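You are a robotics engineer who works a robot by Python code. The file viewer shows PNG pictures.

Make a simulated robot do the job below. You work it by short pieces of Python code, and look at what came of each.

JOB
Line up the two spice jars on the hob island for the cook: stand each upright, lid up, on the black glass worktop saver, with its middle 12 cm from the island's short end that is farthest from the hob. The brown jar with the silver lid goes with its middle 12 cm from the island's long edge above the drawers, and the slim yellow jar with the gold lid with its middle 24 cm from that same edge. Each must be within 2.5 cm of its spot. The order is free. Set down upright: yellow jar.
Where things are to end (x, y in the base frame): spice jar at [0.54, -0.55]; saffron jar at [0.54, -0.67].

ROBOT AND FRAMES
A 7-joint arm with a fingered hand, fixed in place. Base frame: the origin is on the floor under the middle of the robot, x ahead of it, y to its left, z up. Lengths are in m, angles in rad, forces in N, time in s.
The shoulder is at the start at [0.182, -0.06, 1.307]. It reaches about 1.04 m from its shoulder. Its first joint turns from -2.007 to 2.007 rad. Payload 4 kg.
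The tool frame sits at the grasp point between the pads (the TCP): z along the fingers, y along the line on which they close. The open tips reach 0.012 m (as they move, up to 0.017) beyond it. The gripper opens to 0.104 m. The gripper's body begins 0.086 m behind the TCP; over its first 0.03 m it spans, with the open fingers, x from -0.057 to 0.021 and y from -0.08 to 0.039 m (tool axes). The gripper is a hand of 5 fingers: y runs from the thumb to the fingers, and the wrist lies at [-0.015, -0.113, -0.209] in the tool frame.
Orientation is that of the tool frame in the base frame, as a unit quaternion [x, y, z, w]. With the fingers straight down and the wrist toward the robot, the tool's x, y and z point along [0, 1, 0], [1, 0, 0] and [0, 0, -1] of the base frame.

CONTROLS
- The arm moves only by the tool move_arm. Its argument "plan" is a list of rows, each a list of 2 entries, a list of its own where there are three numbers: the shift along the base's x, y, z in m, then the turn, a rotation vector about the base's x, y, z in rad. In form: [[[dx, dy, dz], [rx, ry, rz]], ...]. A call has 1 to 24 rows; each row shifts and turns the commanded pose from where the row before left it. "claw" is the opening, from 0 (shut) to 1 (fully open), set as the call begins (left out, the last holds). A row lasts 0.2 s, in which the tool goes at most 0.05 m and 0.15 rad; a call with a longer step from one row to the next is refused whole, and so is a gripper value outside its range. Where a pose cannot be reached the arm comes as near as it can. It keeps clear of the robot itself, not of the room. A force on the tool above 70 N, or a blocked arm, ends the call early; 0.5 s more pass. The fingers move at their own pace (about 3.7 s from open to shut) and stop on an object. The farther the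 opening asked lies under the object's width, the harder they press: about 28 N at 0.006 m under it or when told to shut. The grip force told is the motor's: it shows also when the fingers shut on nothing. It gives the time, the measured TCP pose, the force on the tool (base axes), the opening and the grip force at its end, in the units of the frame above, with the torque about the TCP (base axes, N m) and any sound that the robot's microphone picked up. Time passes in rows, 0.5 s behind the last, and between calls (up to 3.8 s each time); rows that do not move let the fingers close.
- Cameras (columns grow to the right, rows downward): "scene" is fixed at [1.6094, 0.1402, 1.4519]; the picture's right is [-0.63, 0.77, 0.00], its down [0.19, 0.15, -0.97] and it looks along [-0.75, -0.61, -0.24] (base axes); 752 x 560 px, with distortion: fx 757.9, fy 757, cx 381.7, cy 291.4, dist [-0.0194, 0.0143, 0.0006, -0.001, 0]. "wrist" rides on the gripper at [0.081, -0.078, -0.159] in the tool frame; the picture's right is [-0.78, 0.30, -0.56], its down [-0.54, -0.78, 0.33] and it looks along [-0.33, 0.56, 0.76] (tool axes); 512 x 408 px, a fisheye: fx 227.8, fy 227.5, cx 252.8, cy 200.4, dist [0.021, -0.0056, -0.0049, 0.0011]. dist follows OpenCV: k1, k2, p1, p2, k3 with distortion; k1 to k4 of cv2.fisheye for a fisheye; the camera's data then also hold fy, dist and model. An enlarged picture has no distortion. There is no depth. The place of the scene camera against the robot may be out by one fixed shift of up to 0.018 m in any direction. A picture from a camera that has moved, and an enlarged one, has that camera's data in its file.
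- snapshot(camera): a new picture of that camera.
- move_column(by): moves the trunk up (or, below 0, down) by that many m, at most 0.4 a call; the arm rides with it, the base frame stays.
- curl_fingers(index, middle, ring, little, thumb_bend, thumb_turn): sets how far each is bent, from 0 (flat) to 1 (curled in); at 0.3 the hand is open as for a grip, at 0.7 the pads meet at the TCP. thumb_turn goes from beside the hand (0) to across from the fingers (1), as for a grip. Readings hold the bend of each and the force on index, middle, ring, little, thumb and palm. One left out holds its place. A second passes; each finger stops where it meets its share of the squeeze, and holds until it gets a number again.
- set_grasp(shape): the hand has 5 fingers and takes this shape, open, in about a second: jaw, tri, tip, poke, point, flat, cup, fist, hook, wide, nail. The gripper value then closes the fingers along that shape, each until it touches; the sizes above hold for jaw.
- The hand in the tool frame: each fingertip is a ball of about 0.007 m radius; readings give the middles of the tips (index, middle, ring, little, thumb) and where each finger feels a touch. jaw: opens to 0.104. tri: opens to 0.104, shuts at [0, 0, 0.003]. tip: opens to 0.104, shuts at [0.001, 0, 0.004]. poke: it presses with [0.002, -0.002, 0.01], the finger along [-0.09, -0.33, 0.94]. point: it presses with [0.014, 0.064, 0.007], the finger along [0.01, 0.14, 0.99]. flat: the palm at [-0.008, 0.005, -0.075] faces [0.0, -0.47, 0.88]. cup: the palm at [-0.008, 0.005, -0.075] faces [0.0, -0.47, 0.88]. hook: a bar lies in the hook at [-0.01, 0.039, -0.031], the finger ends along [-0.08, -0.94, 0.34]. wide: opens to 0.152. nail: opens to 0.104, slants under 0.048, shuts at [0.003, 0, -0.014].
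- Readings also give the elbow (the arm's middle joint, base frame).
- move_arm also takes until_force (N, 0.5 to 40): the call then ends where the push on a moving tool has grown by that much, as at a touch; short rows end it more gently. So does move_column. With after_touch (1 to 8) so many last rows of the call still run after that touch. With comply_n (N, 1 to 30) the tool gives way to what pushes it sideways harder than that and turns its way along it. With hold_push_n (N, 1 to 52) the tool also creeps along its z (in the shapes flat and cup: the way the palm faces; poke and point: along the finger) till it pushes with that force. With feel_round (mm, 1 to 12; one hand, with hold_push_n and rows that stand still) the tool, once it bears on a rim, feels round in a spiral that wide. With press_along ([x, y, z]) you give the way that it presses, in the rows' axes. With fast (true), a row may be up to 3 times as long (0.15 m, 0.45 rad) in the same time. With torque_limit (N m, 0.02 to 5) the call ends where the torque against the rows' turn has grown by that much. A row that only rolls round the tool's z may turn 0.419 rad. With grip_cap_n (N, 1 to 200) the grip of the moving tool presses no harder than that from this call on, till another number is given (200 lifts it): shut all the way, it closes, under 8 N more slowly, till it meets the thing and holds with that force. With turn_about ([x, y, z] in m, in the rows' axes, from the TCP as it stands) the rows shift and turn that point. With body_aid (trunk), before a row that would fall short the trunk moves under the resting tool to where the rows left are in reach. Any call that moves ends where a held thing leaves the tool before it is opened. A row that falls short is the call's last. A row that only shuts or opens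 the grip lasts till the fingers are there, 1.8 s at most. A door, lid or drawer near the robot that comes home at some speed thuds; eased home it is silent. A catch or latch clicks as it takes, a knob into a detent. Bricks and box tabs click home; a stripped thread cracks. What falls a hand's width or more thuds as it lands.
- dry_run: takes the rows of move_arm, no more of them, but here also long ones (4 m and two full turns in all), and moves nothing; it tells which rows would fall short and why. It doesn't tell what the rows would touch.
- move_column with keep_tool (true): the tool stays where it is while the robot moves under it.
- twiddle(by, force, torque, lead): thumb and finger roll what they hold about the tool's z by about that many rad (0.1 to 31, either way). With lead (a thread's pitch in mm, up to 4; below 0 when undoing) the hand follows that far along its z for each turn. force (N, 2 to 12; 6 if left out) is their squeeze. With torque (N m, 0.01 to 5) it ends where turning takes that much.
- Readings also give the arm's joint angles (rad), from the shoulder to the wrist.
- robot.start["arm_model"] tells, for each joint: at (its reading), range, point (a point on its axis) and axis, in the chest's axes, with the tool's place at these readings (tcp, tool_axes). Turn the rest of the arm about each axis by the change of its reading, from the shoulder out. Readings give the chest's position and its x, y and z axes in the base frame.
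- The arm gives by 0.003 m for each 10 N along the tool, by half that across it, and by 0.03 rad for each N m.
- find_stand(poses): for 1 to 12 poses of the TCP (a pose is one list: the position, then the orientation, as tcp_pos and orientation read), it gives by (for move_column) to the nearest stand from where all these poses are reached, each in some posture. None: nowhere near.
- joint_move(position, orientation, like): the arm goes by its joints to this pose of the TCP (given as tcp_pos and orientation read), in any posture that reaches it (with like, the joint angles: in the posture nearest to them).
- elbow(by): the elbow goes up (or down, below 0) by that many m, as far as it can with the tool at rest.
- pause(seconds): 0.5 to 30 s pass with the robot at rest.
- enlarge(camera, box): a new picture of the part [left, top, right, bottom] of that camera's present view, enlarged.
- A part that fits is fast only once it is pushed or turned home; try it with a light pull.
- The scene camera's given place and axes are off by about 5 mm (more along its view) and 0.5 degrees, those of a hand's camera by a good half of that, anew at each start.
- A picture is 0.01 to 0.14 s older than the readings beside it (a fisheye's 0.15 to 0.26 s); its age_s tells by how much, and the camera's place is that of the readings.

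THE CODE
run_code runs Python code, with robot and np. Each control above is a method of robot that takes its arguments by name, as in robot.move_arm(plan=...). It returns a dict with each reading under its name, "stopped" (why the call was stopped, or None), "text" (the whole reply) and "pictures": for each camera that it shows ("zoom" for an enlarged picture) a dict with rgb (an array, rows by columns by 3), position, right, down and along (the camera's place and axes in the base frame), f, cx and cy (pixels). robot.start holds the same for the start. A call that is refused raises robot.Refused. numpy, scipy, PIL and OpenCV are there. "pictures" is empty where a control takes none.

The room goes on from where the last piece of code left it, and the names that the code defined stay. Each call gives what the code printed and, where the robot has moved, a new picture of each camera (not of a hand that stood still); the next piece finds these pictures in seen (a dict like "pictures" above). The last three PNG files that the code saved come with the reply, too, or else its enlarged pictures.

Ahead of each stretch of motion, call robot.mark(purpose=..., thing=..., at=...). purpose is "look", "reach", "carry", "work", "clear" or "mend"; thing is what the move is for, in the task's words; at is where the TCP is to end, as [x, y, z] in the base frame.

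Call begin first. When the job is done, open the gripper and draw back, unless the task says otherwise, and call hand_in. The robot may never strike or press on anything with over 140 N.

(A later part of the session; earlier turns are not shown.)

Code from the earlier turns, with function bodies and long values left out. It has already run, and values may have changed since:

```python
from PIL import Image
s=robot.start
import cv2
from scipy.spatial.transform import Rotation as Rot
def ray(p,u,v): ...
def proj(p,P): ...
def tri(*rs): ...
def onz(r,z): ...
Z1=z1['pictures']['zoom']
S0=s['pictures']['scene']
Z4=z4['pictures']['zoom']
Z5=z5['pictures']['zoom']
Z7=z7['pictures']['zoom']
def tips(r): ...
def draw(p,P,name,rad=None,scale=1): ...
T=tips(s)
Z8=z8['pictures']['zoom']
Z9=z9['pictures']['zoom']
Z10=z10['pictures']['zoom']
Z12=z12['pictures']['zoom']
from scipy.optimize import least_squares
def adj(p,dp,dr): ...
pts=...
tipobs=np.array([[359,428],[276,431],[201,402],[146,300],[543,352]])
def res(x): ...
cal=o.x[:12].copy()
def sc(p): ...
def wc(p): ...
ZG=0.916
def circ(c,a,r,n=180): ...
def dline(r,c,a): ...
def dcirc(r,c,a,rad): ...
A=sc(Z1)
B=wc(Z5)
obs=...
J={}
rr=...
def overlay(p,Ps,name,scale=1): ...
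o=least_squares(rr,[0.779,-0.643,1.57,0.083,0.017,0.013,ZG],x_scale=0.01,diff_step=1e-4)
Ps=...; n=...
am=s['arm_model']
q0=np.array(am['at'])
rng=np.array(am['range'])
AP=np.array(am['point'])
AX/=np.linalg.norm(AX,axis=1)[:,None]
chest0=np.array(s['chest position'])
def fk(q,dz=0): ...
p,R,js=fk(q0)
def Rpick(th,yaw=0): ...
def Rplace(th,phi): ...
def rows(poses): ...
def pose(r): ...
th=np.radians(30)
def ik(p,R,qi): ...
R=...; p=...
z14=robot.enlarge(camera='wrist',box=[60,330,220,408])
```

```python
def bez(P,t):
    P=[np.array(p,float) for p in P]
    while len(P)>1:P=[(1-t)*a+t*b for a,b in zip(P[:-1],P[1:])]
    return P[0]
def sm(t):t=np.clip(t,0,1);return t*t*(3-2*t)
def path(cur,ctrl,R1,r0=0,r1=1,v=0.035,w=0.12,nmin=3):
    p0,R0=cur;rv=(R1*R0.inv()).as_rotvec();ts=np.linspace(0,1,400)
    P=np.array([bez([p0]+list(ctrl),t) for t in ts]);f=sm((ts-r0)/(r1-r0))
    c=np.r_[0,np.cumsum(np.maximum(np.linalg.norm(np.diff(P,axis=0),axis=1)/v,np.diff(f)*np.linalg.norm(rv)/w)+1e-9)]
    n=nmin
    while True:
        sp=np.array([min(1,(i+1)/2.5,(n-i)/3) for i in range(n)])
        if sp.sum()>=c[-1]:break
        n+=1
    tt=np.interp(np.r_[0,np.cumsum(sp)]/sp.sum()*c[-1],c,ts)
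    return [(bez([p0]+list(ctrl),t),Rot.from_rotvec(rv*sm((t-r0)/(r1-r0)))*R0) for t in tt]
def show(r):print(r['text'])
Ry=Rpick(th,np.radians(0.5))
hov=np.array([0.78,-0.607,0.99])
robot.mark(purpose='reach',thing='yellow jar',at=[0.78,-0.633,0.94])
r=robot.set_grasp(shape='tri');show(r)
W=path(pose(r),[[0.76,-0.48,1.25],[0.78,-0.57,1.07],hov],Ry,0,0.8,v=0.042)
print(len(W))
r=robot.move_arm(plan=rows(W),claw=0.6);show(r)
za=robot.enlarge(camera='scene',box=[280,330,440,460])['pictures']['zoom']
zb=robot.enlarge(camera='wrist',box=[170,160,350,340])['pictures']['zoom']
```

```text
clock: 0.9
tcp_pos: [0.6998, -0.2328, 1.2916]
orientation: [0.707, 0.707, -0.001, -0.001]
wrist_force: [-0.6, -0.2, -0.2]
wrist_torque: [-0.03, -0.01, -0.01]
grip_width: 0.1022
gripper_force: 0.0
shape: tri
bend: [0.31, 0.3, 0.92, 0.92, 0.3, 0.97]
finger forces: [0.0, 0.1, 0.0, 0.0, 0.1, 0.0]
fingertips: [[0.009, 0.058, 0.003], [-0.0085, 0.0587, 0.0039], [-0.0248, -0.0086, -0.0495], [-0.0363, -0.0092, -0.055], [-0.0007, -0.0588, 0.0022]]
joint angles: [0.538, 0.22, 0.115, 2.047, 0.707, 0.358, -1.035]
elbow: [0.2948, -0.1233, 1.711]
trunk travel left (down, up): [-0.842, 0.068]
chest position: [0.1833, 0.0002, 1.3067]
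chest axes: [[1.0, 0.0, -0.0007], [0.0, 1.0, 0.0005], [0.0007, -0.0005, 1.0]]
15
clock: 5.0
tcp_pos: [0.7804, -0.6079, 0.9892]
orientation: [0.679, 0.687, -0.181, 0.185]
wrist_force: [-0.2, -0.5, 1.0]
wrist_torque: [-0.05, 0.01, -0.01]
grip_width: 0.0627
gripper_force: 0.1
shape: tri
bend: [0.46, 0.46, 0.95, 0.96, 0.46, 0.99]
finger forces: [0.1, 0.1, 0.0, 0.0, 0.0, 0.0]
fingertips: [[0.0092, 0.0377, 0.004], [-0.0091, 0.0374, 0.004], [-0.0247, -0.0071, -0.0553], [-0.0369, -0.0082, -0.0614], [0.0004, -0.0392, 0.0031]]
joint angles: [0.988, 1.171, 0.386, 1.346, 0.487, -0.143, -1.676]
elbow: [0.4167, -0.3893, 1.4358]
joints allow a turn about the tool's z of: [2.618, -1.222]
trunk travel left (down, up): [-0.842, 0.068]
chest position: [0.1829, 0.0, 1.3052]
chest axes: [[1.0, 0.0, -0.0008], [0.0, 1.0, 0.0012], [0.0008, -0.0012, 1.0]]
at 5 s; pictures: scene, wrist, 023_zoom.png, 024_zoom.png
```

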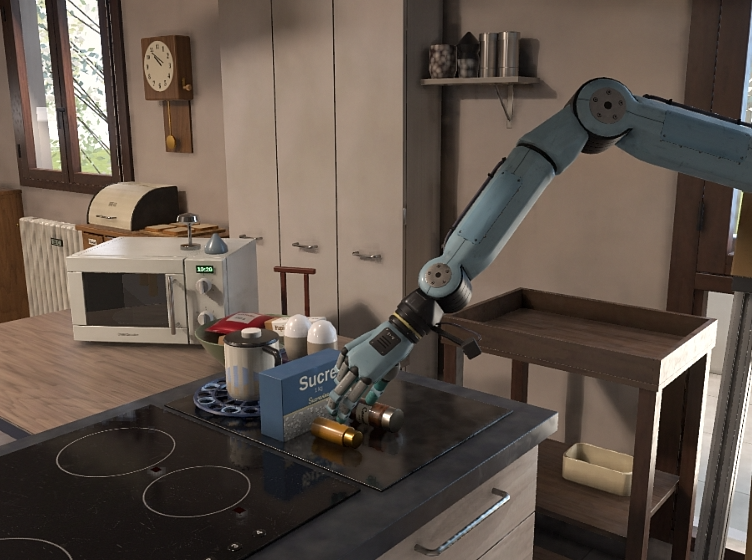

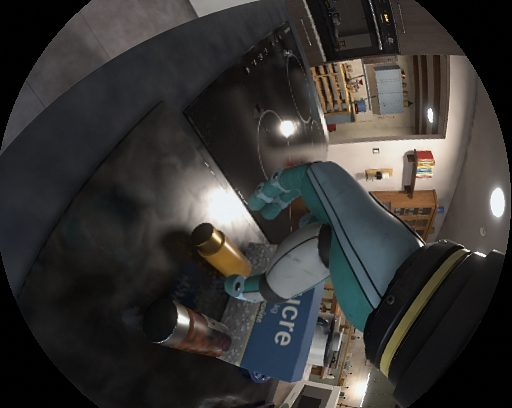

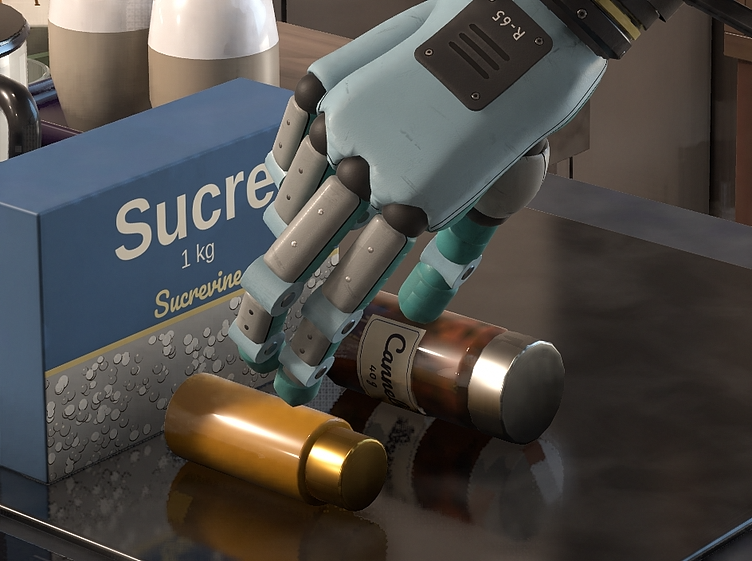

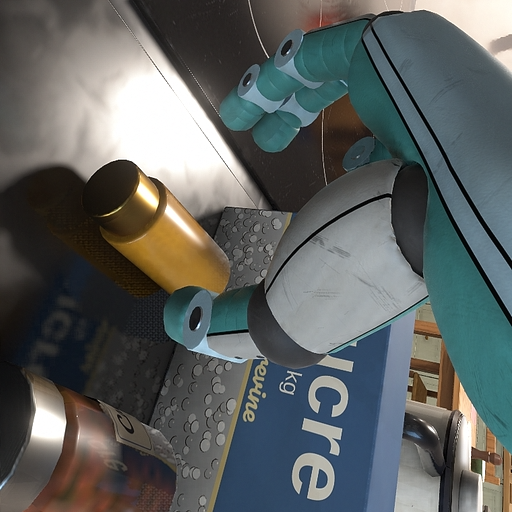

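```python
R00=pose(s)[1]
def wcn(p,r):
    D=pose(r)[1]*R00.inv();return adj(p,D.apply(cal[6:9]),D.apply(cal[9:12]))
rh=r;ZA=za;ZB=zb
zc=robot.enlarge(camera='wrist',box=[130,210,330,400])['pictures']['zoom'];ZC=zc
def tipc(p,r):return [circ(t,t-p['position'],0.007) for t in tips(r)]
box=np.array([[0.8327,-0.7131,0.9163],[0.8326,-0.713,0.9607],[0.666,-0.7143,0.9605],[0.666,-0.7144,1.0245],[0.666,-0.7144,0.9163],[0.8327,-0.7131,0.9163]])
overlay(sc(za),Ps+tipc(za,r)+[box],'a.png',1.5);overlay(wcn(zb,r),Ps+tipc(zb,r)+[box],'b.png',2);overlay(wcn(zc,r),Ps+[box],'c.png',2)
```

```text
at 5 s; pictures: a.png, b.png, c.png
```

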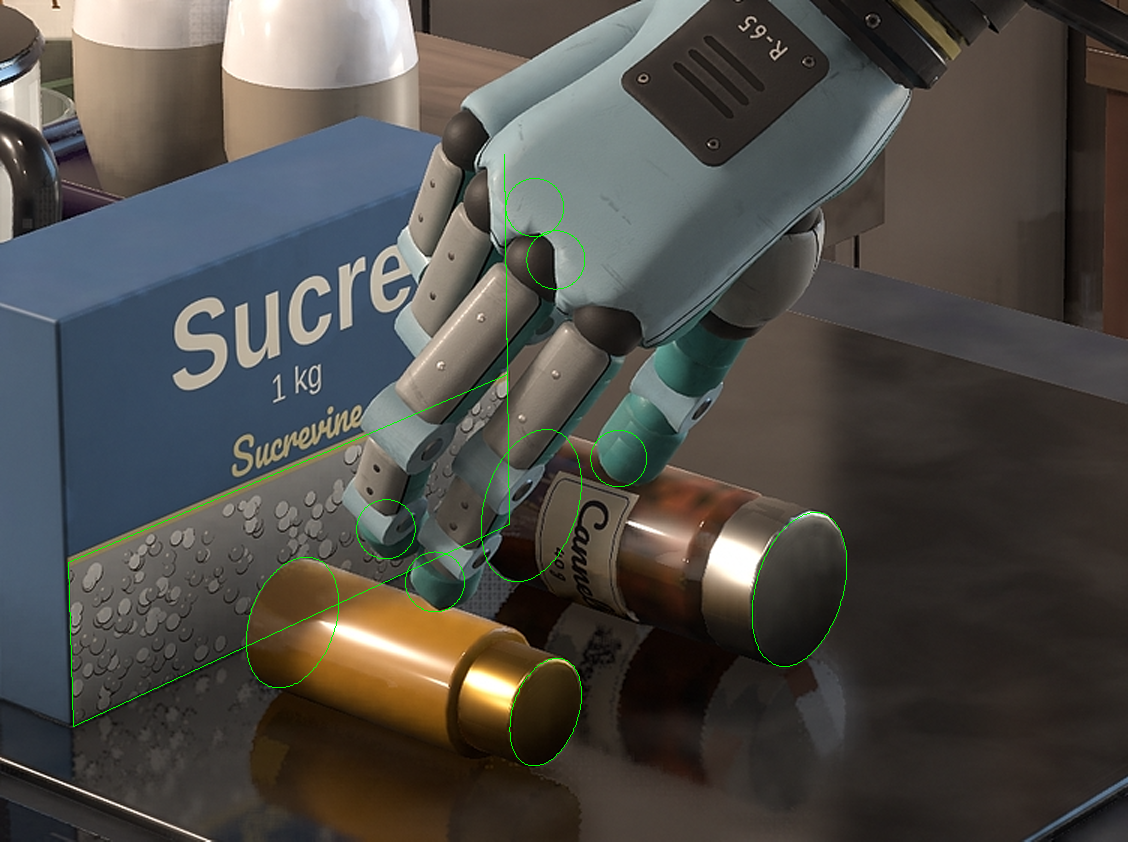

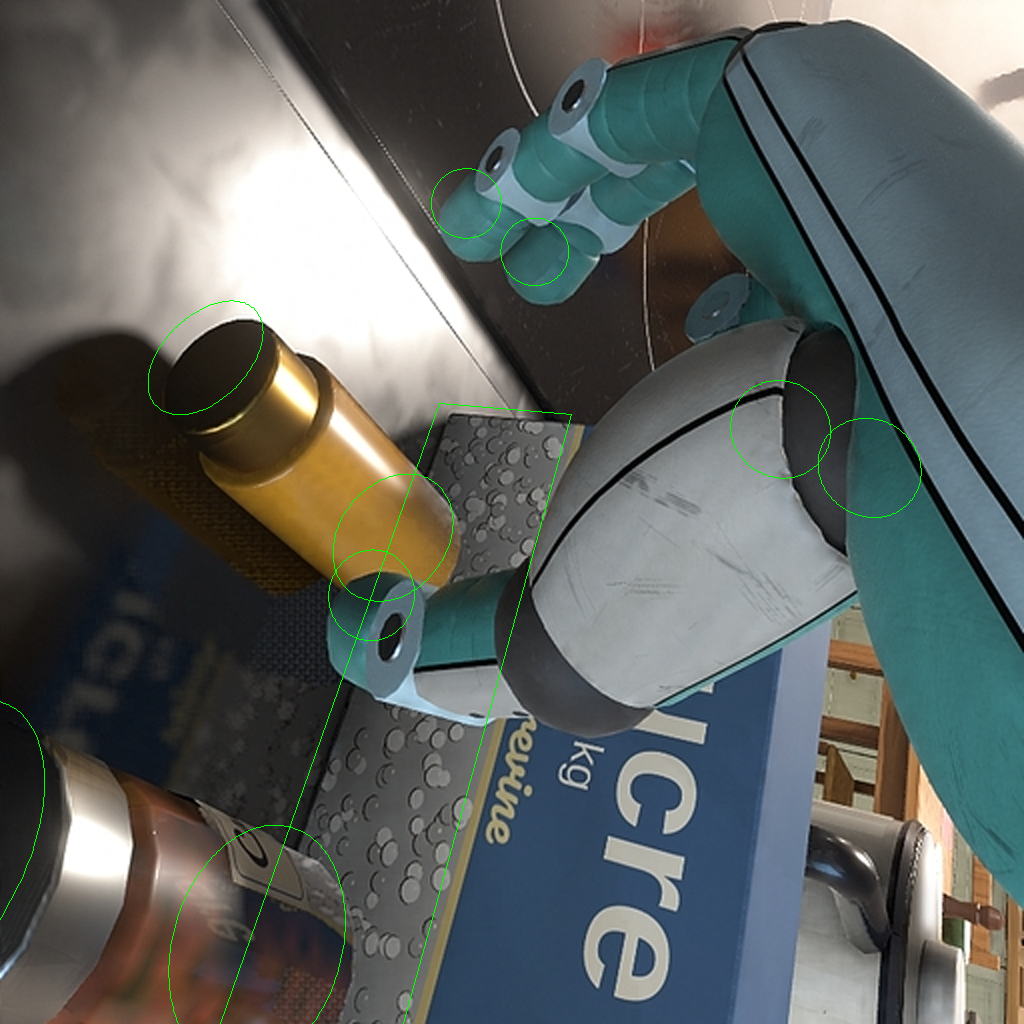

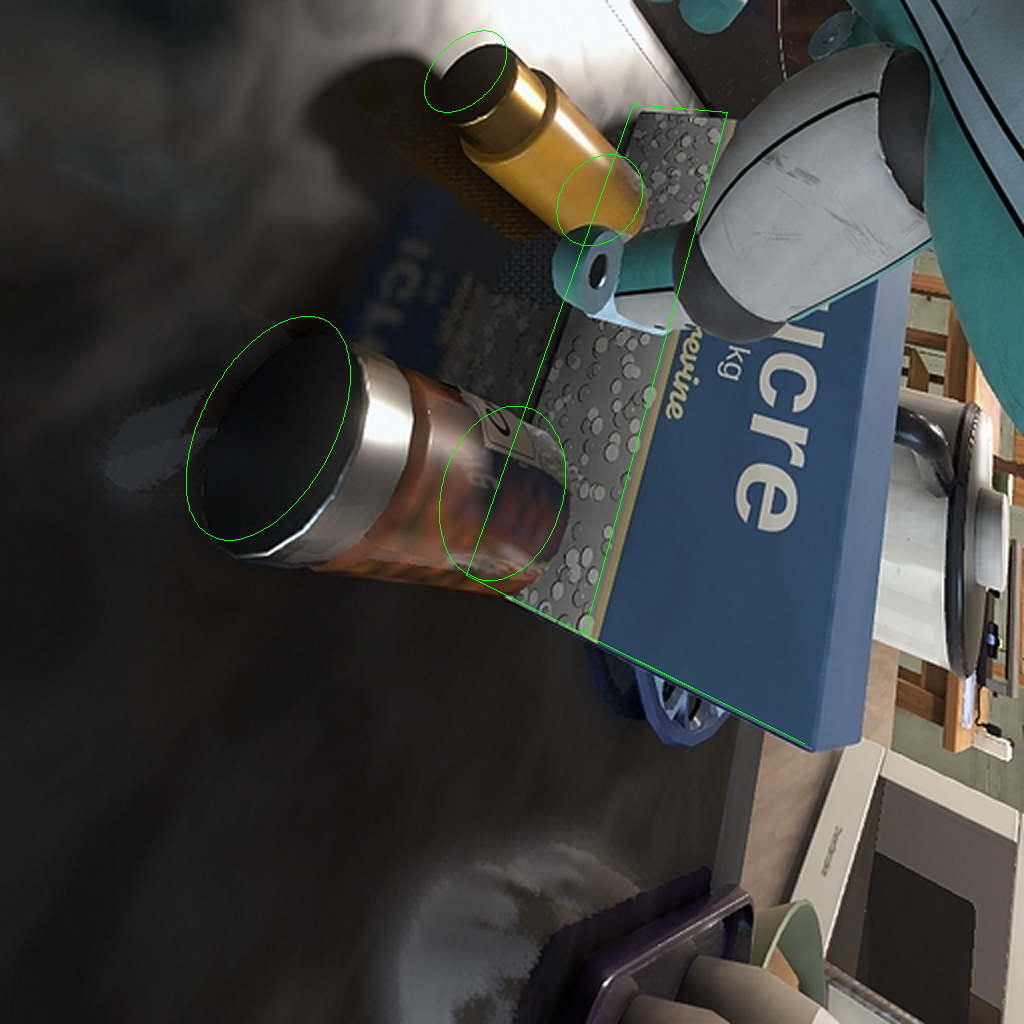

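```python
g=np.array([0.780,-0.633,0.937])
robot.mark(purpose='reach',thing='yellow jar',at=g.tolist())
r=robot.move_arm(plan=rows(path(pose(r),[g],Ry,v=0.015)),until_force=6);show(r)
if r['stopped'] is None:
    r=robot.move_arm(plan=[[[0,0,0],[0,0,0]]],claw=0,grip_cap_n=12);show(r)
za=robot.enlarge(camera='scene',box=[280,350,440,470])['pictures']['zoom']
zb=robot.enlarge(camera='wrist',box=[170,160,350,340])['pictures']['zoom']
```

```text
clock: 7.8
tcp_pos: [0.7789, -0.6318, 0.9384]
orientation: [0.68, 0.686, -0.182, 0.184]
wrist_force: [-0.4, 0.1, -0.1]
wrist_torque: [0.01, -0.01, -0.02]
grip_width: 0.0627
gripper_force: 0.0
shape: tri
bend: [0.46, 0.46, 0.95, 0.96, 0.46, 0.99]
finger forces: [0.1, 0.0, 0.0, 0.0, 0.0, 0.0]
fingertips: [[0.0092, 0.0377, 0.004], [-0.0091, 0.0374, 0.004], [-0.0247, -0.0071, -0.0553], [-0.0369, -0.0082, -0.0614], [0.0004, -0.0392, 0.0031]]
joint angles: [1.005, 1.3, 0.403, 1.216, 0.424, -0.124, -1.677]
elbow: [0.4197, -0.4066, 1.384]
joints allow a turn about the tool's z of: [2.269, -1.047]
trunk travel left (down, up): [-0.842, 0.068]
chest position: [0.183, -0.0001, 1.3052]
chest axes: [[1.0, 0.0, -0.0008], [0.0, 1.0, 0.0013], [0.0008, -0.0013, 1.0]]
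clock: 10.1
tcp_pos: [0.779, -0.6317, 0.9382]
orientation: [0.679, 0.687, -0.182, 0.184]
wrist_force: [0.0, 1.3, 0.1]
mean force: [-0.17, 0.14, 0.12]
wrist_torque: [0.01, -0.01, 0.0]
grip_width: 0.0261
gripper_force: 12.4
shape: tri
bend: [0.6, 0.61, 0.99, 1.0, 0.58, 1.0]
finger forces: [6.5, 4.5, 0.0, 0.0, 11.1, 0.0]
fingertips: [[0.0088, 0.0199, 0.0039], [-0.0088, 0.0194, 0.0035], [-0.0235, -0.007, -0.0616], [-0.0359, -0.0077, -0.0674], [0.001, -0.0231, 0.0029]]
touch: [[0.0073, 0.0148, 0.004], [-0.0077, 0.0139, 0.0052], -, -, [-0.0005, -0.0182, 0.0032]]
joint angles: [1.005, 1.302, 0.403, 1.216, 0.424, -0.124, -1.679]
elbow: [0.4197, -0.4066, 1.384]
joints allow a turn about the tool's z of: [2.269, -1.047]
trunk travel left (down, up): [-0.842, 0.068]
chest position: [0.183, 0.0, 1.3052]
chest axes: [[1.0, 0.0, -0.0008], [0.0, 1.0, 0.0012], [0.0008, -0.0012, 1.0]]
at 10 s; pictures: scene, wrist, 029_zoom.png, 030_zoom.png
```

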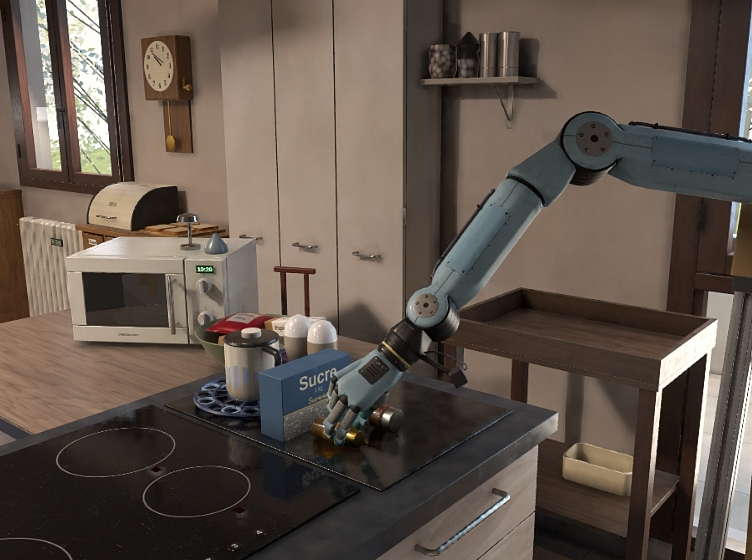

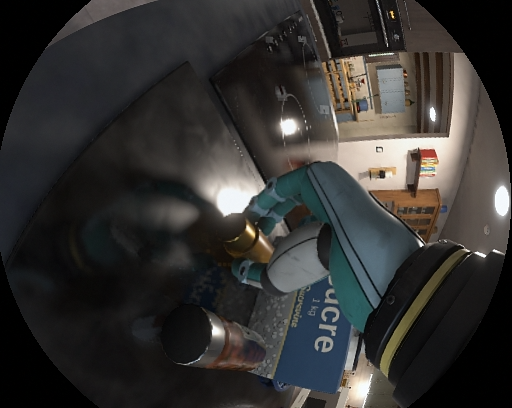

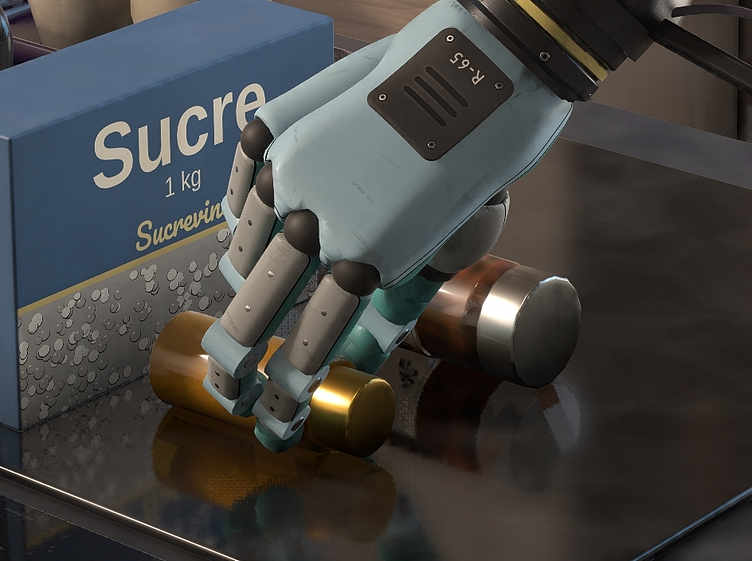

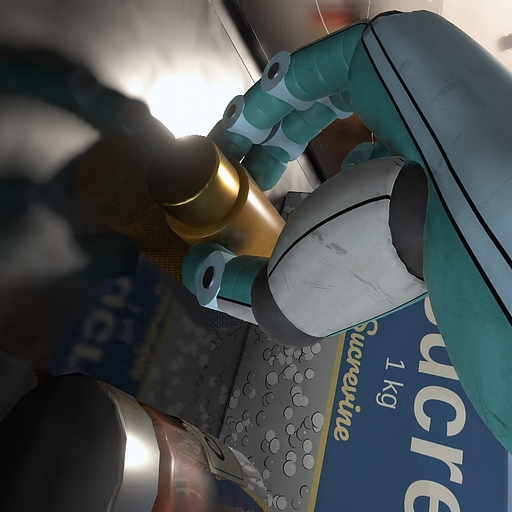

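```python
rg=r;ZGb=zb;ZGa=za
pg,Rg=pose(r)
def jar_in_tool(n,r):
    cx,cy,yaw,L,rad,rl,zg=J[n];p,R=pose(r)
    return R.inv().apply(np.array([cx,cy,zg+rad])-p),R.inv().apply([np.cos(yaw),np.sin(yaw),0])
ct,at=jar_in_tool('yellow',r);print(ct,at)
hand=[([0.009,0.04,0.003],0.011),([-0.009,0.04,0.003],0.011),([0,-0.04,0.003],0.011),([0.012,0.05,-0.03],0.012),([-0.01,0.055,-0.03],0.012),([-0.03,0.03,-0.025],0.012),([-0.046,0.02,-0.035],0.012),([-0.046,0.03,-0.07],0.014),([0.012,0.03,-0.08],0.014),([0,-0.045,-0.04],0.014),([0,-0.04,-0.08],0.02),([-0.015,-0.02,-0.105],0.045),([-0.015,-0.071,-0.153],0.048),([-0.015,-0.113,-0.209],0.055),([0.085,-0.08,-0.165],0.03)]
HP=np.array([h[0] for h in hand]);HR=np.array([h[1] for h in hand])
def dbox(P,lo,hi):return np.linalg.norm(np.maximum(0,np.maximum(np.array(lo)-P,P-np.array(hi))),axis=1)
OB={'box':([0.666,-0.768,0.9],[0.833,-0.713,1.025]),'top':([0.42,-1.1,0.8],[2,-0.43,0.9165]),'brown':([0.669,-0.684,0.9],[0.711,-0.593,0.959]),'shakers':([0.48,-1.05,0.9],[0.57,-0.84,1.02])}
def clear(W,ct=None,at=None,L=0,rad=0):
    for p,R in W:
        P=p+R.apply(HP);o_={k:round(float((dbox(P,*b)-HR).min()),3) for k,b in OB.items()}
        if ct is not None:
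            Q=p+R.apply(np.r_[circ(ct+at*L/2,at,rad,20),circ(ct-at*L/2,at,rad,20)]);o_.update({'j_'+k:round(float(dbox(Q,*b).min()),3) for k,b in OB.items()})
        print(p.round(3),o_)
Rp=Rplace(th,np.radians(5));Ly=J['yellow'][3]
pp=np.array([0.54,-0.67,ZG+Ly/2])-Rp.apply(ct);print(pp)
W=path(pose(r),[[0.78,-0.60,1.07],[0.70,-0.55,1.10],[0.54,-0.63,1.07],pp+[0,0,0.025]],Rp,0.1,0.92,v=0.03,w=0.135);print(len(W))
clear(W,ct,at,Ly,0.017)
print(robot.dry_run(plan=rows(W))['text'])
```

```text
[-0.00847953  0.00045449  0.00996   ] [ 0.86603594  0.00240386 -0.49997597]
[ 0.53559123 -0.66992949  0.97114652]
22
[ 0.779 -0.632  0.938] {'box': 0.047, 'top': 0.004, 'brown': 0.013, 'shakers': 0.256, 'j_box': 0.026, 'j_top': 0.0, 'j_brown': 0.051, 'j_shakers': 0.246}
[ 0.779 -0.629  0.95 ] {'box': 0.05, 'top': 0.015, 'brown': 0.017, 'shakers': 0.258, 'j_box': 0.029, 'j_top': 0.012, 'j_brown': 0.051, 'j_shakers': 0.248}
[ 0.777 -0.622  0.973] {'box': 0.057, 'top': 0.038, 'brown': 0.017, 'shakers': 0.262, 'j_box': 0.035, 'j_top': 0.035, 'j_brown': 0.05, 'j_shakers': 0.251}
[ 0.77  -0.613  1.   ] {'box': 0.07, 'top': 0.066, 'brown': 0.032, 'shakers': 0.265, 'j_box': 0.044, 'j_top': 0.062, 'j_brown': 0.053, 'j_shakers': 0.251}
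[ 0.758 -0.604  1.025] {'box': 0.085, 'top': 0.093, 'brown': 0.05, 'shakers': 0.268, 'j_box': 0.052, 'j_top': 0.084, 'j_brown': 0.057, 'j_shakers': 0.248}
[ 0.744 -0.599  1.041] {'box': 0.091, 'top': 0.105, 'brown': 0.063, 'shakers': 0.269, 'j_box': 0.058, 'j_top': 0.095, 'j_brown': 0.058, 'j_shakers': 0.243}
[ 0.732 -0.596  1.051] {'box': 0.093, 'top': 0.113, 'brown': 0.07, 'shakers': 0.265, 'j_box': 0.063, 'j_top': 0.1, 'j_brown': 0.059, 'j_shakers': 0.239}
[ 0.719 -0.594  1.057] {'box': 0.095, 'top': 0.118, 'brown': 0.076, 'shakers': 0.253, 'j_box': 0.066, 'j_top': 0.102, 'j_brown': 0.06, 'j_shakers': 0.234}
[ 0.707 -0.593  1.062] {'box': 0.095, 'top': 0.121, 'brown': 0.08, 'shakers': 0.242, 'j_box': 0.068, 'j_top': 0.103, 'j_brown': 0.06, 'j_shakers': 0.229}
[ 0.694 -0.593  1.066] {'box': 0.093, 'top': 0.123, 'brown': 0.083, 'shakers': 0.231, 'j_box': 0.069, 'j_top': 0.103, 'j_brown': 0.06, 'j_shakers': 0.224}
[ 0.682 -0.594  1.068] {'box': 0.091, 'top': 0.125, 'brown': 0.086, 'shakers': 0.22, 'j_box': 0.07, 'j_top': 0.101, 'j_brown': 0.059, 'j_shakers': 0.22}
[ 0.669 -0.596  1.069] {'box': 0.088, 'top': 0.126, 'brown': 0.09, 'shakers': 0.21, 'j_box': 0.071, 'j_top': 0.099, 'j_brown': 0.057, 'j_shakers': 0.215}
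[ 0.656 -0.598  1.069] {'box': 0.083, 'top': 0.126, 'brown': 0.093, 'shakers': 0.201, 'j_box': 0.073, 'j_top': 0.097, 'j_brown': 0.058, 'j_shakers': 0.211}
[ 0.642 -0.602  1.068] {'box': 0.078, 'top': 0.126, 'brown': 0.097, 'shakers': 0.192, 'j_box': 0.077, 'j_top': 0.094, 'j_brown': 0.059, 'j_shakers': 0.207}
[ 0.628 -0.606  1.066] {'box': 0.074, 'top': 0.126, 'brown': 0.101, 'shakers': 0.183, 'j_box': 0.082, 'j_top': 0.091, 'j_brown': 0.062, 'j_shakers': 0.203}
[ 0.613 -0.611  1.063] {'box': 0.073, 'top': 0.124, 'brown': 0.102, 'shakers': 0.175, 'j_box': 0.088, 'j_top': 0.087, 'j_brown': 0.066, 'j_shakers': 0.2}
[ 0.598 -0.618  1.058] {'box': 0.076, 'top': 0.122, 'brown': 0.105, 'shakers': 0.163, 'j_box': 0.094, 'j_top': 0.083, 'j_brown': 0.073, 'j_shakers': 0.196}
[ 0.581 -0.626  1.051] {'box': 0.081, 'top': 0.109, 'brown': 0.109, 'shakers': 0.15, 'j_box': 0.101, 'j_top': 0.076, 'j_brown': 0.081, 'j_shakers': 0.19}
[ 0.561 -0.639  1.038] {'box': 0.09, 'top': 0.091, 'brown': 0.116, 'shakers': 0.134, 'j_box': 0.108, 'j_top': 0.066, 'j_brown': 0.092, 'j_shakers': 0.182}
[ 0.544 -0.655  1.02 ] {'box': 0.102, 'top': 0.069, 'brown': 0.122, 'shakers': 0.116, 'j_box': 0.115, 'j_top': 0.048, 'j_brown': 0.104, 'j_shakers': 0.169}
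[ 0.537 -0.665  1.005] {'box': 0.108, 'top': 0.054, 'brown': 0.123, 'shakers': 0.105, 'j_box': 0.117, 'j_top': 0.033, 'j_brown': 0.111, 'j_shakers': 0.158}
[ 0.536 -0.67   0.996] {'box': 0.109, 'top': 0.045, 'brown': 0.122, 'shakers': 0.101, 'j_box': 0.116, 'j_top': 0.024, 'j_brown': 0.112, 'j_shakers': 0.153}
every row is in reach
fingertips at the last pose, as now bent (base frame): [[0.545, -0.69, 1.003], [0.535, -0.689, 0.988], [0.47, -0.669, 1.007], [0.458, -0.669, 0.999], [0.535, -0.647, 0.996]]
at 10 s; pictures: scene, wrist
```

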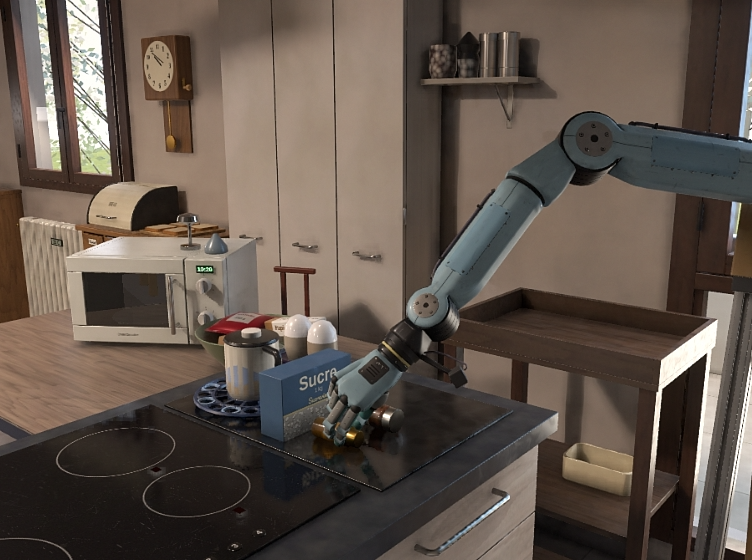

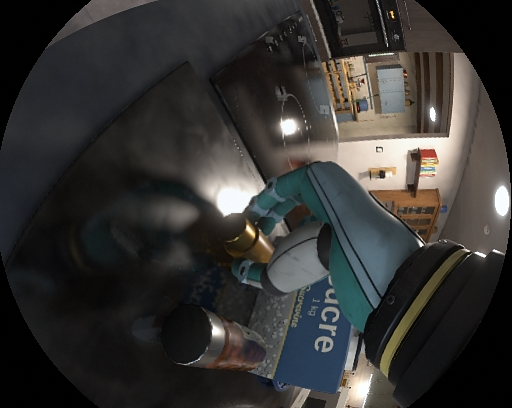

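```python
robot.mark(purpose='carry',thing='yellow jar',at=pp.round(3).tolist())
r=robot.move_arm(plan=rows(W));show(r)
def jarc(r,ct,at,L,rad,rl):
    p,R=pose(r);c=p+R.apply(ct);a=R.apply(at);return [circ(c+a*L/2,a,rl),circ(c-a*L/2,a,rad)]
u,v=proj(sc(S0),pose(r)[0])[0]
za=robot.enlarge(camera='scene',box=[int(u-65),int(v-45),int(u+65),int(v+52)])['pictures']['zoom']
zb=robot.enlarge(camera='wrist',box=[170,160,350,340])['pictures']['zoom']
Q=jarc(r,ct,at,Ly,0.0171,0.0135)
overlay(sc(za),Q+tipc(za,r),'a.png',1.5)
Image.fromarray(np.hstack([ZGb['rgb'],zb['rgb']])).save('b.png')
```

```text
clock: 16.6
tcp_pos: [0.5363, -0.6697, 0.9973]
orientation: [0.864, 0.037, 0.501, -0.022]
wrist_force: [0.1, 0.4, -0.9]
wrist_torque: [0.02, 0.02, -0.04]
grip_width: 0.027
gripper_force: 11.6
shape: tri
bend: [0.6, 0.62, 1.0, 1.0, 0.58, 1.0]
finger forces: [6.8, 4.0, 0.0, 0.0, 10.0, 0.0]
fingertips: [[0.0092, 0.0194, 0.0042], [-0.0089, 0.0177, 0.0032], [-0.0246, -0.0046, -0.0661], [-0.0373, -0.0049, -0.0711], [-0.0003, -0.024, 0.004]]
touch: [[0.0081, 0.015, 0.0039], [-0.0091, 0.0137, 0.0044], -, -, [-0.001, -0.0182, 0.005]]
joint angles: [1.59, 1.208, 0.407, 1.744, -0.775, -0.74, 1.105]
elbow: [0.1864, -0.4711, 1.4201]
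joints allow a turn about the tool's z of: [3.316, -5.76]
trunk travel left (down, up): [-0.842, 0.068]
chest position: [0.1817, -0.0013, 1.3051]
chest axes: [[1.0, -0.0001, -0.0005], [0.0001, 1.0, 0.0014], [0.0005, -0.0014, 1.0]]
at 17 s; pictures: scene, wrist, a.png, b.png
```

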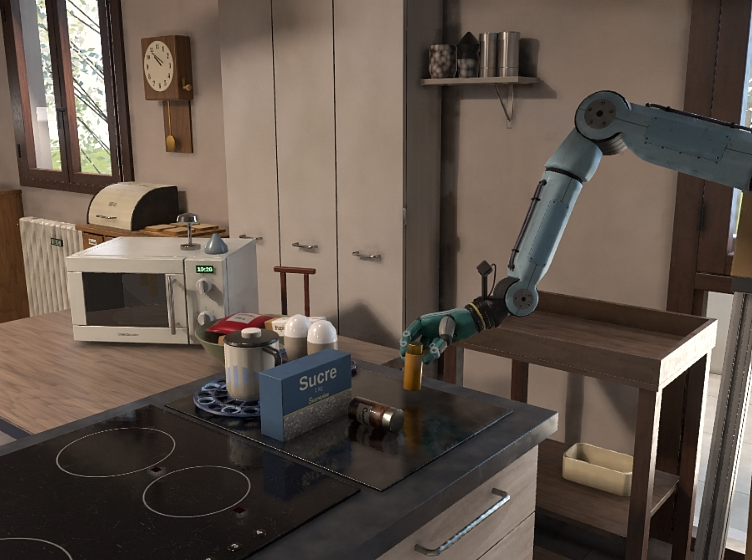

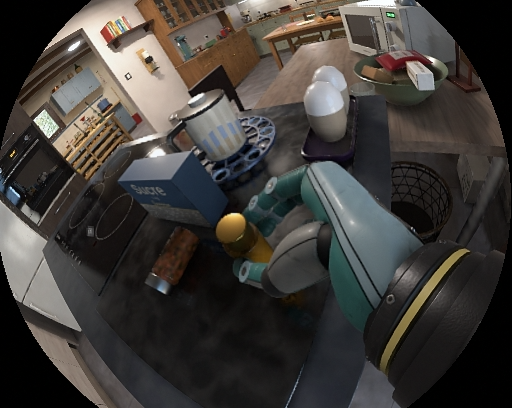

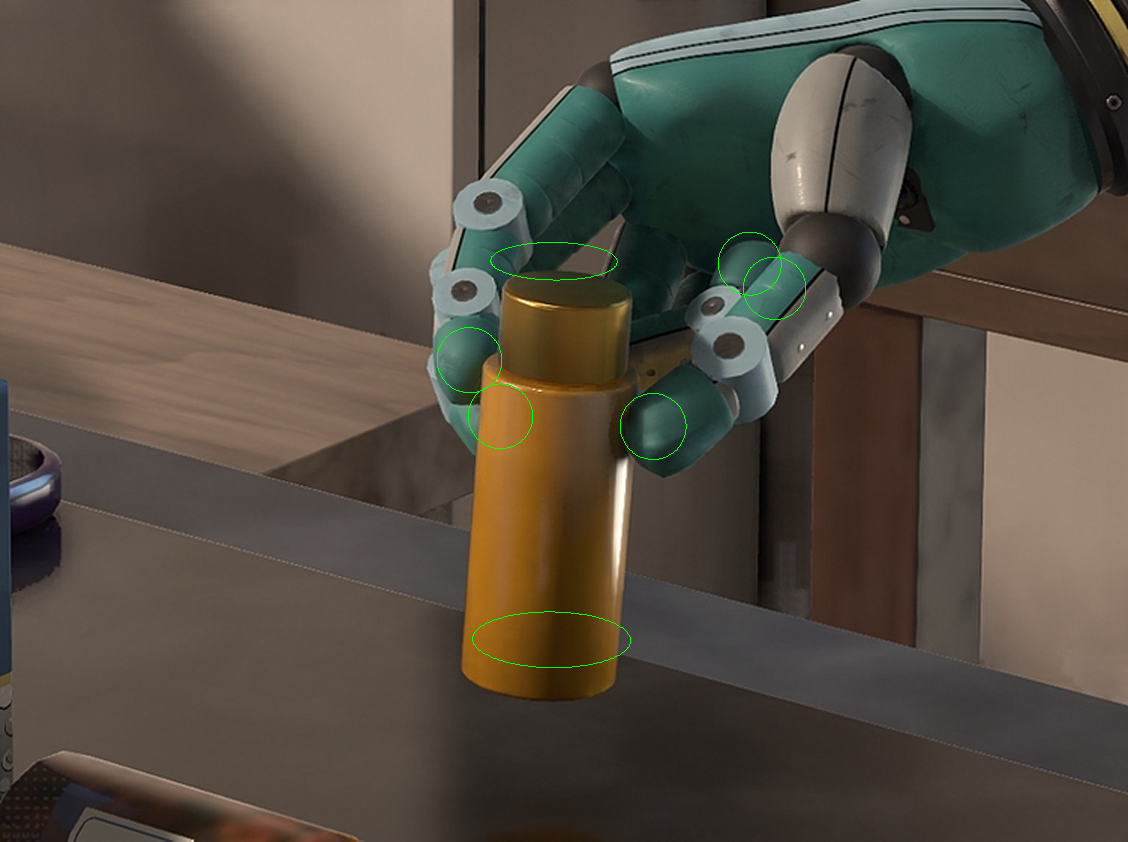

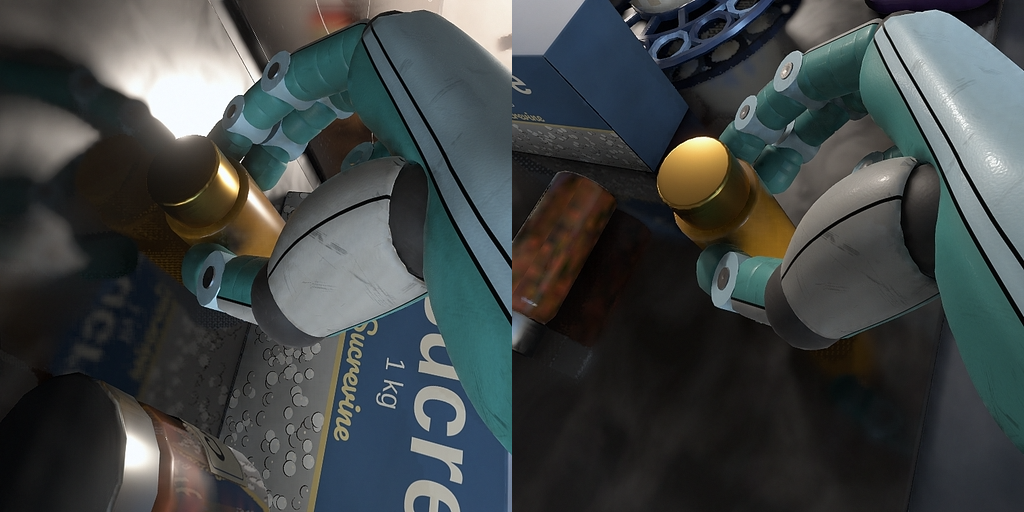

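```python
rc=r;ZCa=za
zd=robot.enlarge(camera='wrist',box=[205,200,290,285])['pictures']['zoom']
Image.fromarray(cv2.resize(zd['rgb'],None,fx=2,fy=2,interpolation=cv2.INTER_CUBIC)).save('a.png')
ze=robot.enlarge(camera='wrist',box=[110,140,240,300])['pictures']['zoom']
Image.fromarray(cv2.resize((255*(ze['rgb']/255.)**0.7).astype(np.uint8),None,fx=2,fy=2,interpolation=cv2.INTER_CUBIC)).save('b.png')
overlay(sc(ZGa),Ps+tipc(ZGa,rg),'c.png',1.5)
```

```text
at 17 s; pictures: a.png, b.png, c.png
```

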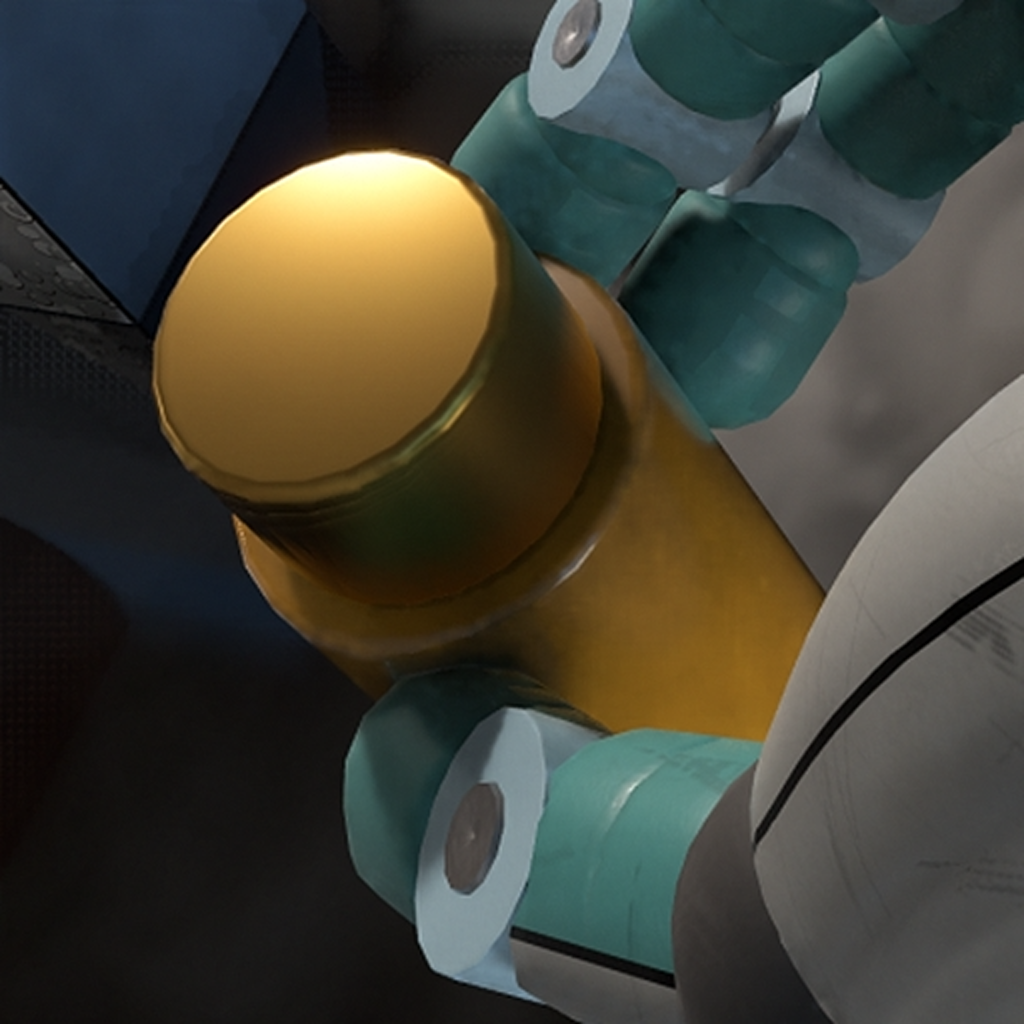

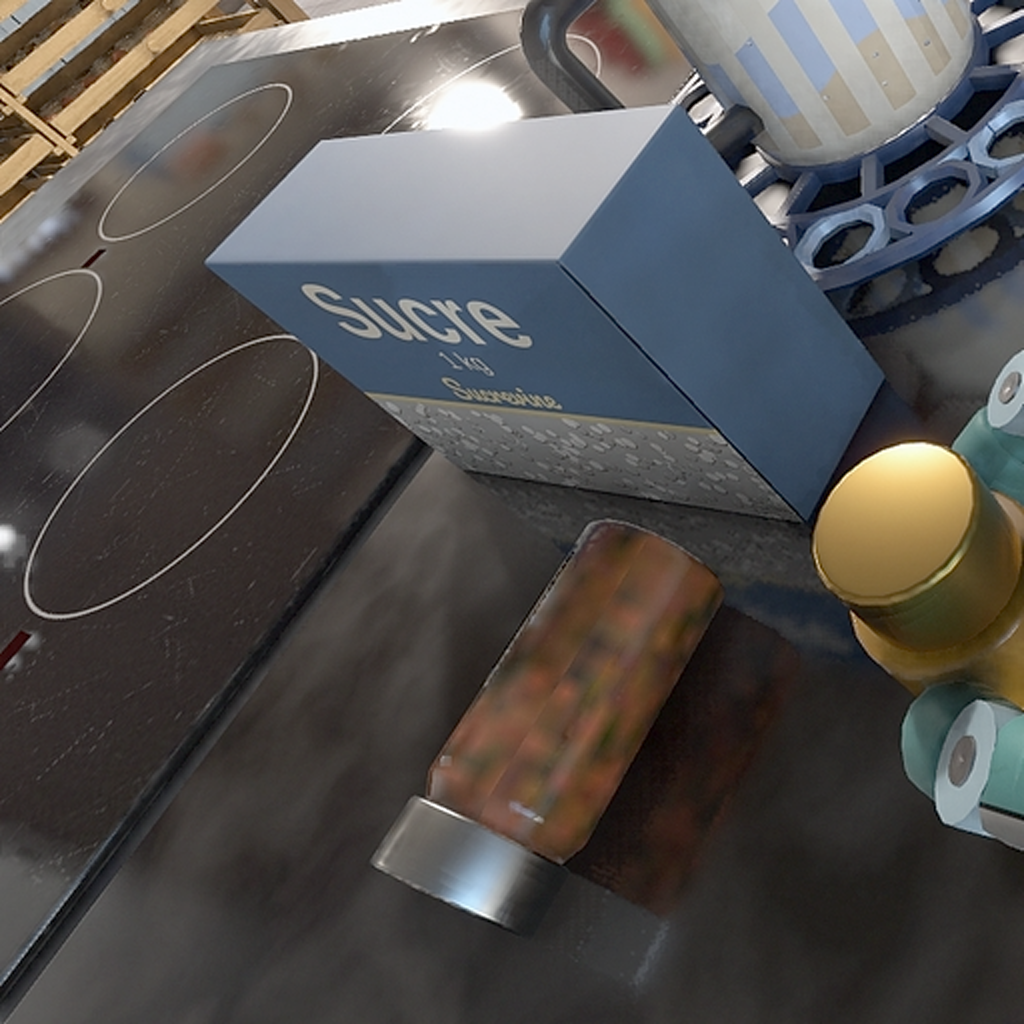

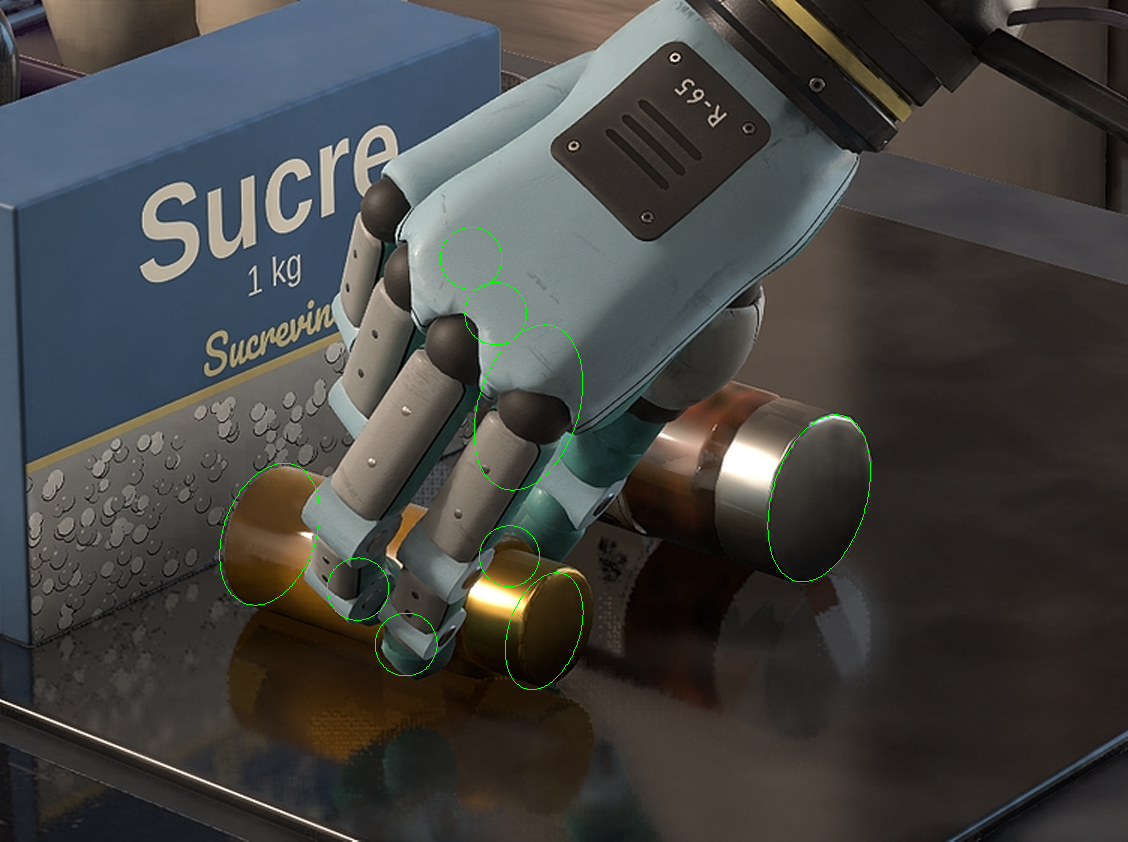

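```python
ZD=zd;ZE=ze
def cam(p,r,x):
    if r is None:return adj(p,x[:3],x[3:6])
    D=pose(r)[1]*R00.inv();return adj(p,D.apply(x[6:9]),D.apply(x[9:12]))
O={n:[(a[0],None,a[1],a[2]),(b[0],s,b[1],b[2])] for n,(a,b) in pts.items()}
O['bnt']=[(Z8,None,199,211)];O['bnt2']=[(Z8,None,77,175)]
for n,u in dict(bnb=(641,111),bny=(736,121),bfy=(594,640),bft=(812,751),bft2=(861,742)).items():O[n].append((ZC,rh,u[0]/2,u[1]/2))
for n,u in dict(bnt=(207,263),bft=(559,263),bft2=(678,104),bnt2=(323,141),bfy=(720,432),bny=(365,393),bnb=(466,472)).items():O[n].append((ZE,rc,u[0]/2,u[1]/2))
K=[(Z7,None,T[i],tipobs[i]) for i in range(5)]
K+=[(ZB,rh,tips(rh)[i],np.array(u)/2) for i,u in((0,(475,228)),(1,(547,268)),(4,(372,620)))]
K+=[(ZCa,None,tips(rc)[i],np.array(u)/1.5) for i,u in((0,(468,357)),(4,(655,430)))]+[(ZA,None,tips(rh)[i],np.array(u)/1.5) for i,u in((0,(438,581)),(4,(620,455)))]
N2=list(O);P0=np.array([tri(*[ray(cam(p,r_,cal),u,v) for p,r_,u,v in O[n]])[0] for n in N2])
def res2(x):
    P=x[12:].reshape(-1,3);D=dict(zip(N2,P));e=[]
    for n in N2:
        for p,r_,u,v in O[n]:e+=list((proj(cam(p,r_,x),D[n])[0]-[u,v])/p['f']/(0.0006 if r_ is None else 0.003))
    for p,r_,Q,u in K:e+=list((proj(cam(p,r_,x),Q)[0]-u)/p['f']*np.linalg.norm(Q-p['position'])/0.0013)
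    e+=list(x[:3]/0.009)+list(x[3:6]/0.006)+list(x[6:9]/0.003)+list(x[9:12]/0.005)
    e+=[(D['gl'][2]-D['bnb'][2])/0.0007,(D['bny'][2]-D['bfy'][2])/0.0005,(D['bft'][2]-D['bft2'][2])/0.0007]+list((D['bnb']-D['bnt'])[:2]/0.0007)
    return np.array(e)
o=least_squares(res2,np.r_[cal,P0.ravel()],x_scale=0.01);print(o.x[:12].round(4),o.cost,np.abs(o.fun).max())
for n,Q in zip(N2,o.x[12:].reshape(-1,3)):print(n,Q.round(4))
cal=o.x[:12].copy()
def fitjar(ob,c0,a0,L0,r0,rl0):
    def f(x):
        c=x[:3];a=np.array([x[3],x[4],1]);a/=np.linalg.norm(a);L,r_,rl=x[5:]
        return np.array([dline(ray(*q),c,a)-r_ for q in ob['side']]+[dline(ray(*q),c,a)-rl for q in ob.get('lside',[])]+[dcirc(ray(*q),c+a*L/2,a,rl-0.0003) for q in ob['top']]+[dcirc(ray(*q),c-a*L/2,a,r_-0.0005) for q in ob['bot']]+[(L-L0)*.3,(r_-r0)*.5,(rl-rl0)*.5])*1000
    x0=np.r_[c0,a0,L0,r0,rl0];scl=np.array([1,1,1,20,20,1,1,1])
    o=least_squares(lambda y:f(x0+(y-1)*scl),np.ones(8),diff_step=5e-5,x_scale=0.002,jac='3-point')
    x=x0+(o.x-1)*scl;print(x.round(4),o.fun.round(1));return x
A=sc(ZCa);B=wcn(ZD,rc)
a_=lambda *l:[(A,u/1.5,v/1.5) for u,v in l];b_=lambda *l:[(B,u/2,v/2) for u,v in l]
ob=dict(side=a_((474,480),(463,640),(632,500),(620,660))+b_((730,465),(815,582),(360,684)),lside=a_((501,330),(630,350))+b_((525,238)),
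 top=a_((568,272),(504,288),(633,297),(568,311))+b_((380,150),(155,360),(230,215),(500,270),(280,497),(430,432)),bot=a_((540,701),(480,690),(600,694)))
xj=fitjar(ob,[0.54,-0.67,0.977],[-0.04,0.05],0.0856,0.0171,0.0135)
xj=fitjar(ob,xj[:3],xj[3:5]+0.03,0.0856,0.0171,0.0135)
aj=np.r_[xj[3:5],1];aj/=np.linalg.norm(aj);cj=xj[:3]
Q=[circ(cj+aj*xj[5]/2,aj,xj[7]),circ(cj-aj*xj[5]/2,aj,xj[6]),circ(cj+aj*(xj[5]/2-0.019),aj,xj[6])]
overlay(A,Q,'a.png');overlay(B,Q,'b.png')
```

```text
[ 0.0079 -0.0029 -0.0021 -0.0057  0.0004  0.0023  0.0005  0.0058  0.0009
 -0.0048  0.0128 -0.0022] 20.013329226610534 2.5502737946465035
isl [ 0.4207 -0.4313  0.9082]
islb [ 0.4204 -0.4311  0.8722]
gl [ 0.4781 -0.4919  0.9148]
bnb [ 0.832  -0.7166  0.9148]
bny [ 0.8323 -0.7159  0.9604]
bfy [ 0.665  -0.7171  0.9603]
bft [ 0.6651 -0.7171  1.0248]
bft2 [ 0.6652 -0.7705  1.0251]
lid [ 0.6868 -0.5957  0.9364]
bnt [ 0.8318 -0.7167  1.0242]
bnt2 [ 0.8325 -0.7703  1.024 ]
[ 0.5437 -0.6681  0.9799 -0.032   0.0426  0.0882  0.0169  0.0141] [ 0.   0.3  0.5  0.2 -0.1 -0.3 -0.9 -1.1  0.8  0.6  0.9  0.3  1.3  0.9
  0.9  0.1  0.7  0.6  1.2  0.8  0.1  0.5  0.1  0.8 -0.1  0.3]
[ 0.5437 -0.6681  0.9799 -0.0321  0.0425  0.0882  0.0169  0.0141] [ 0.   0.3  0.5  0.2 -0.1 -0.3 -0.9 -1.1  0.8  0.6  0.9  0.3  1.3  0.9
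  0.9  0.1  0.7  0.6  1.2  0.8  0.1  0.5  0.1  0.8 -0.1  0.3]
at 17 s; pictures: a.png, b.png
```

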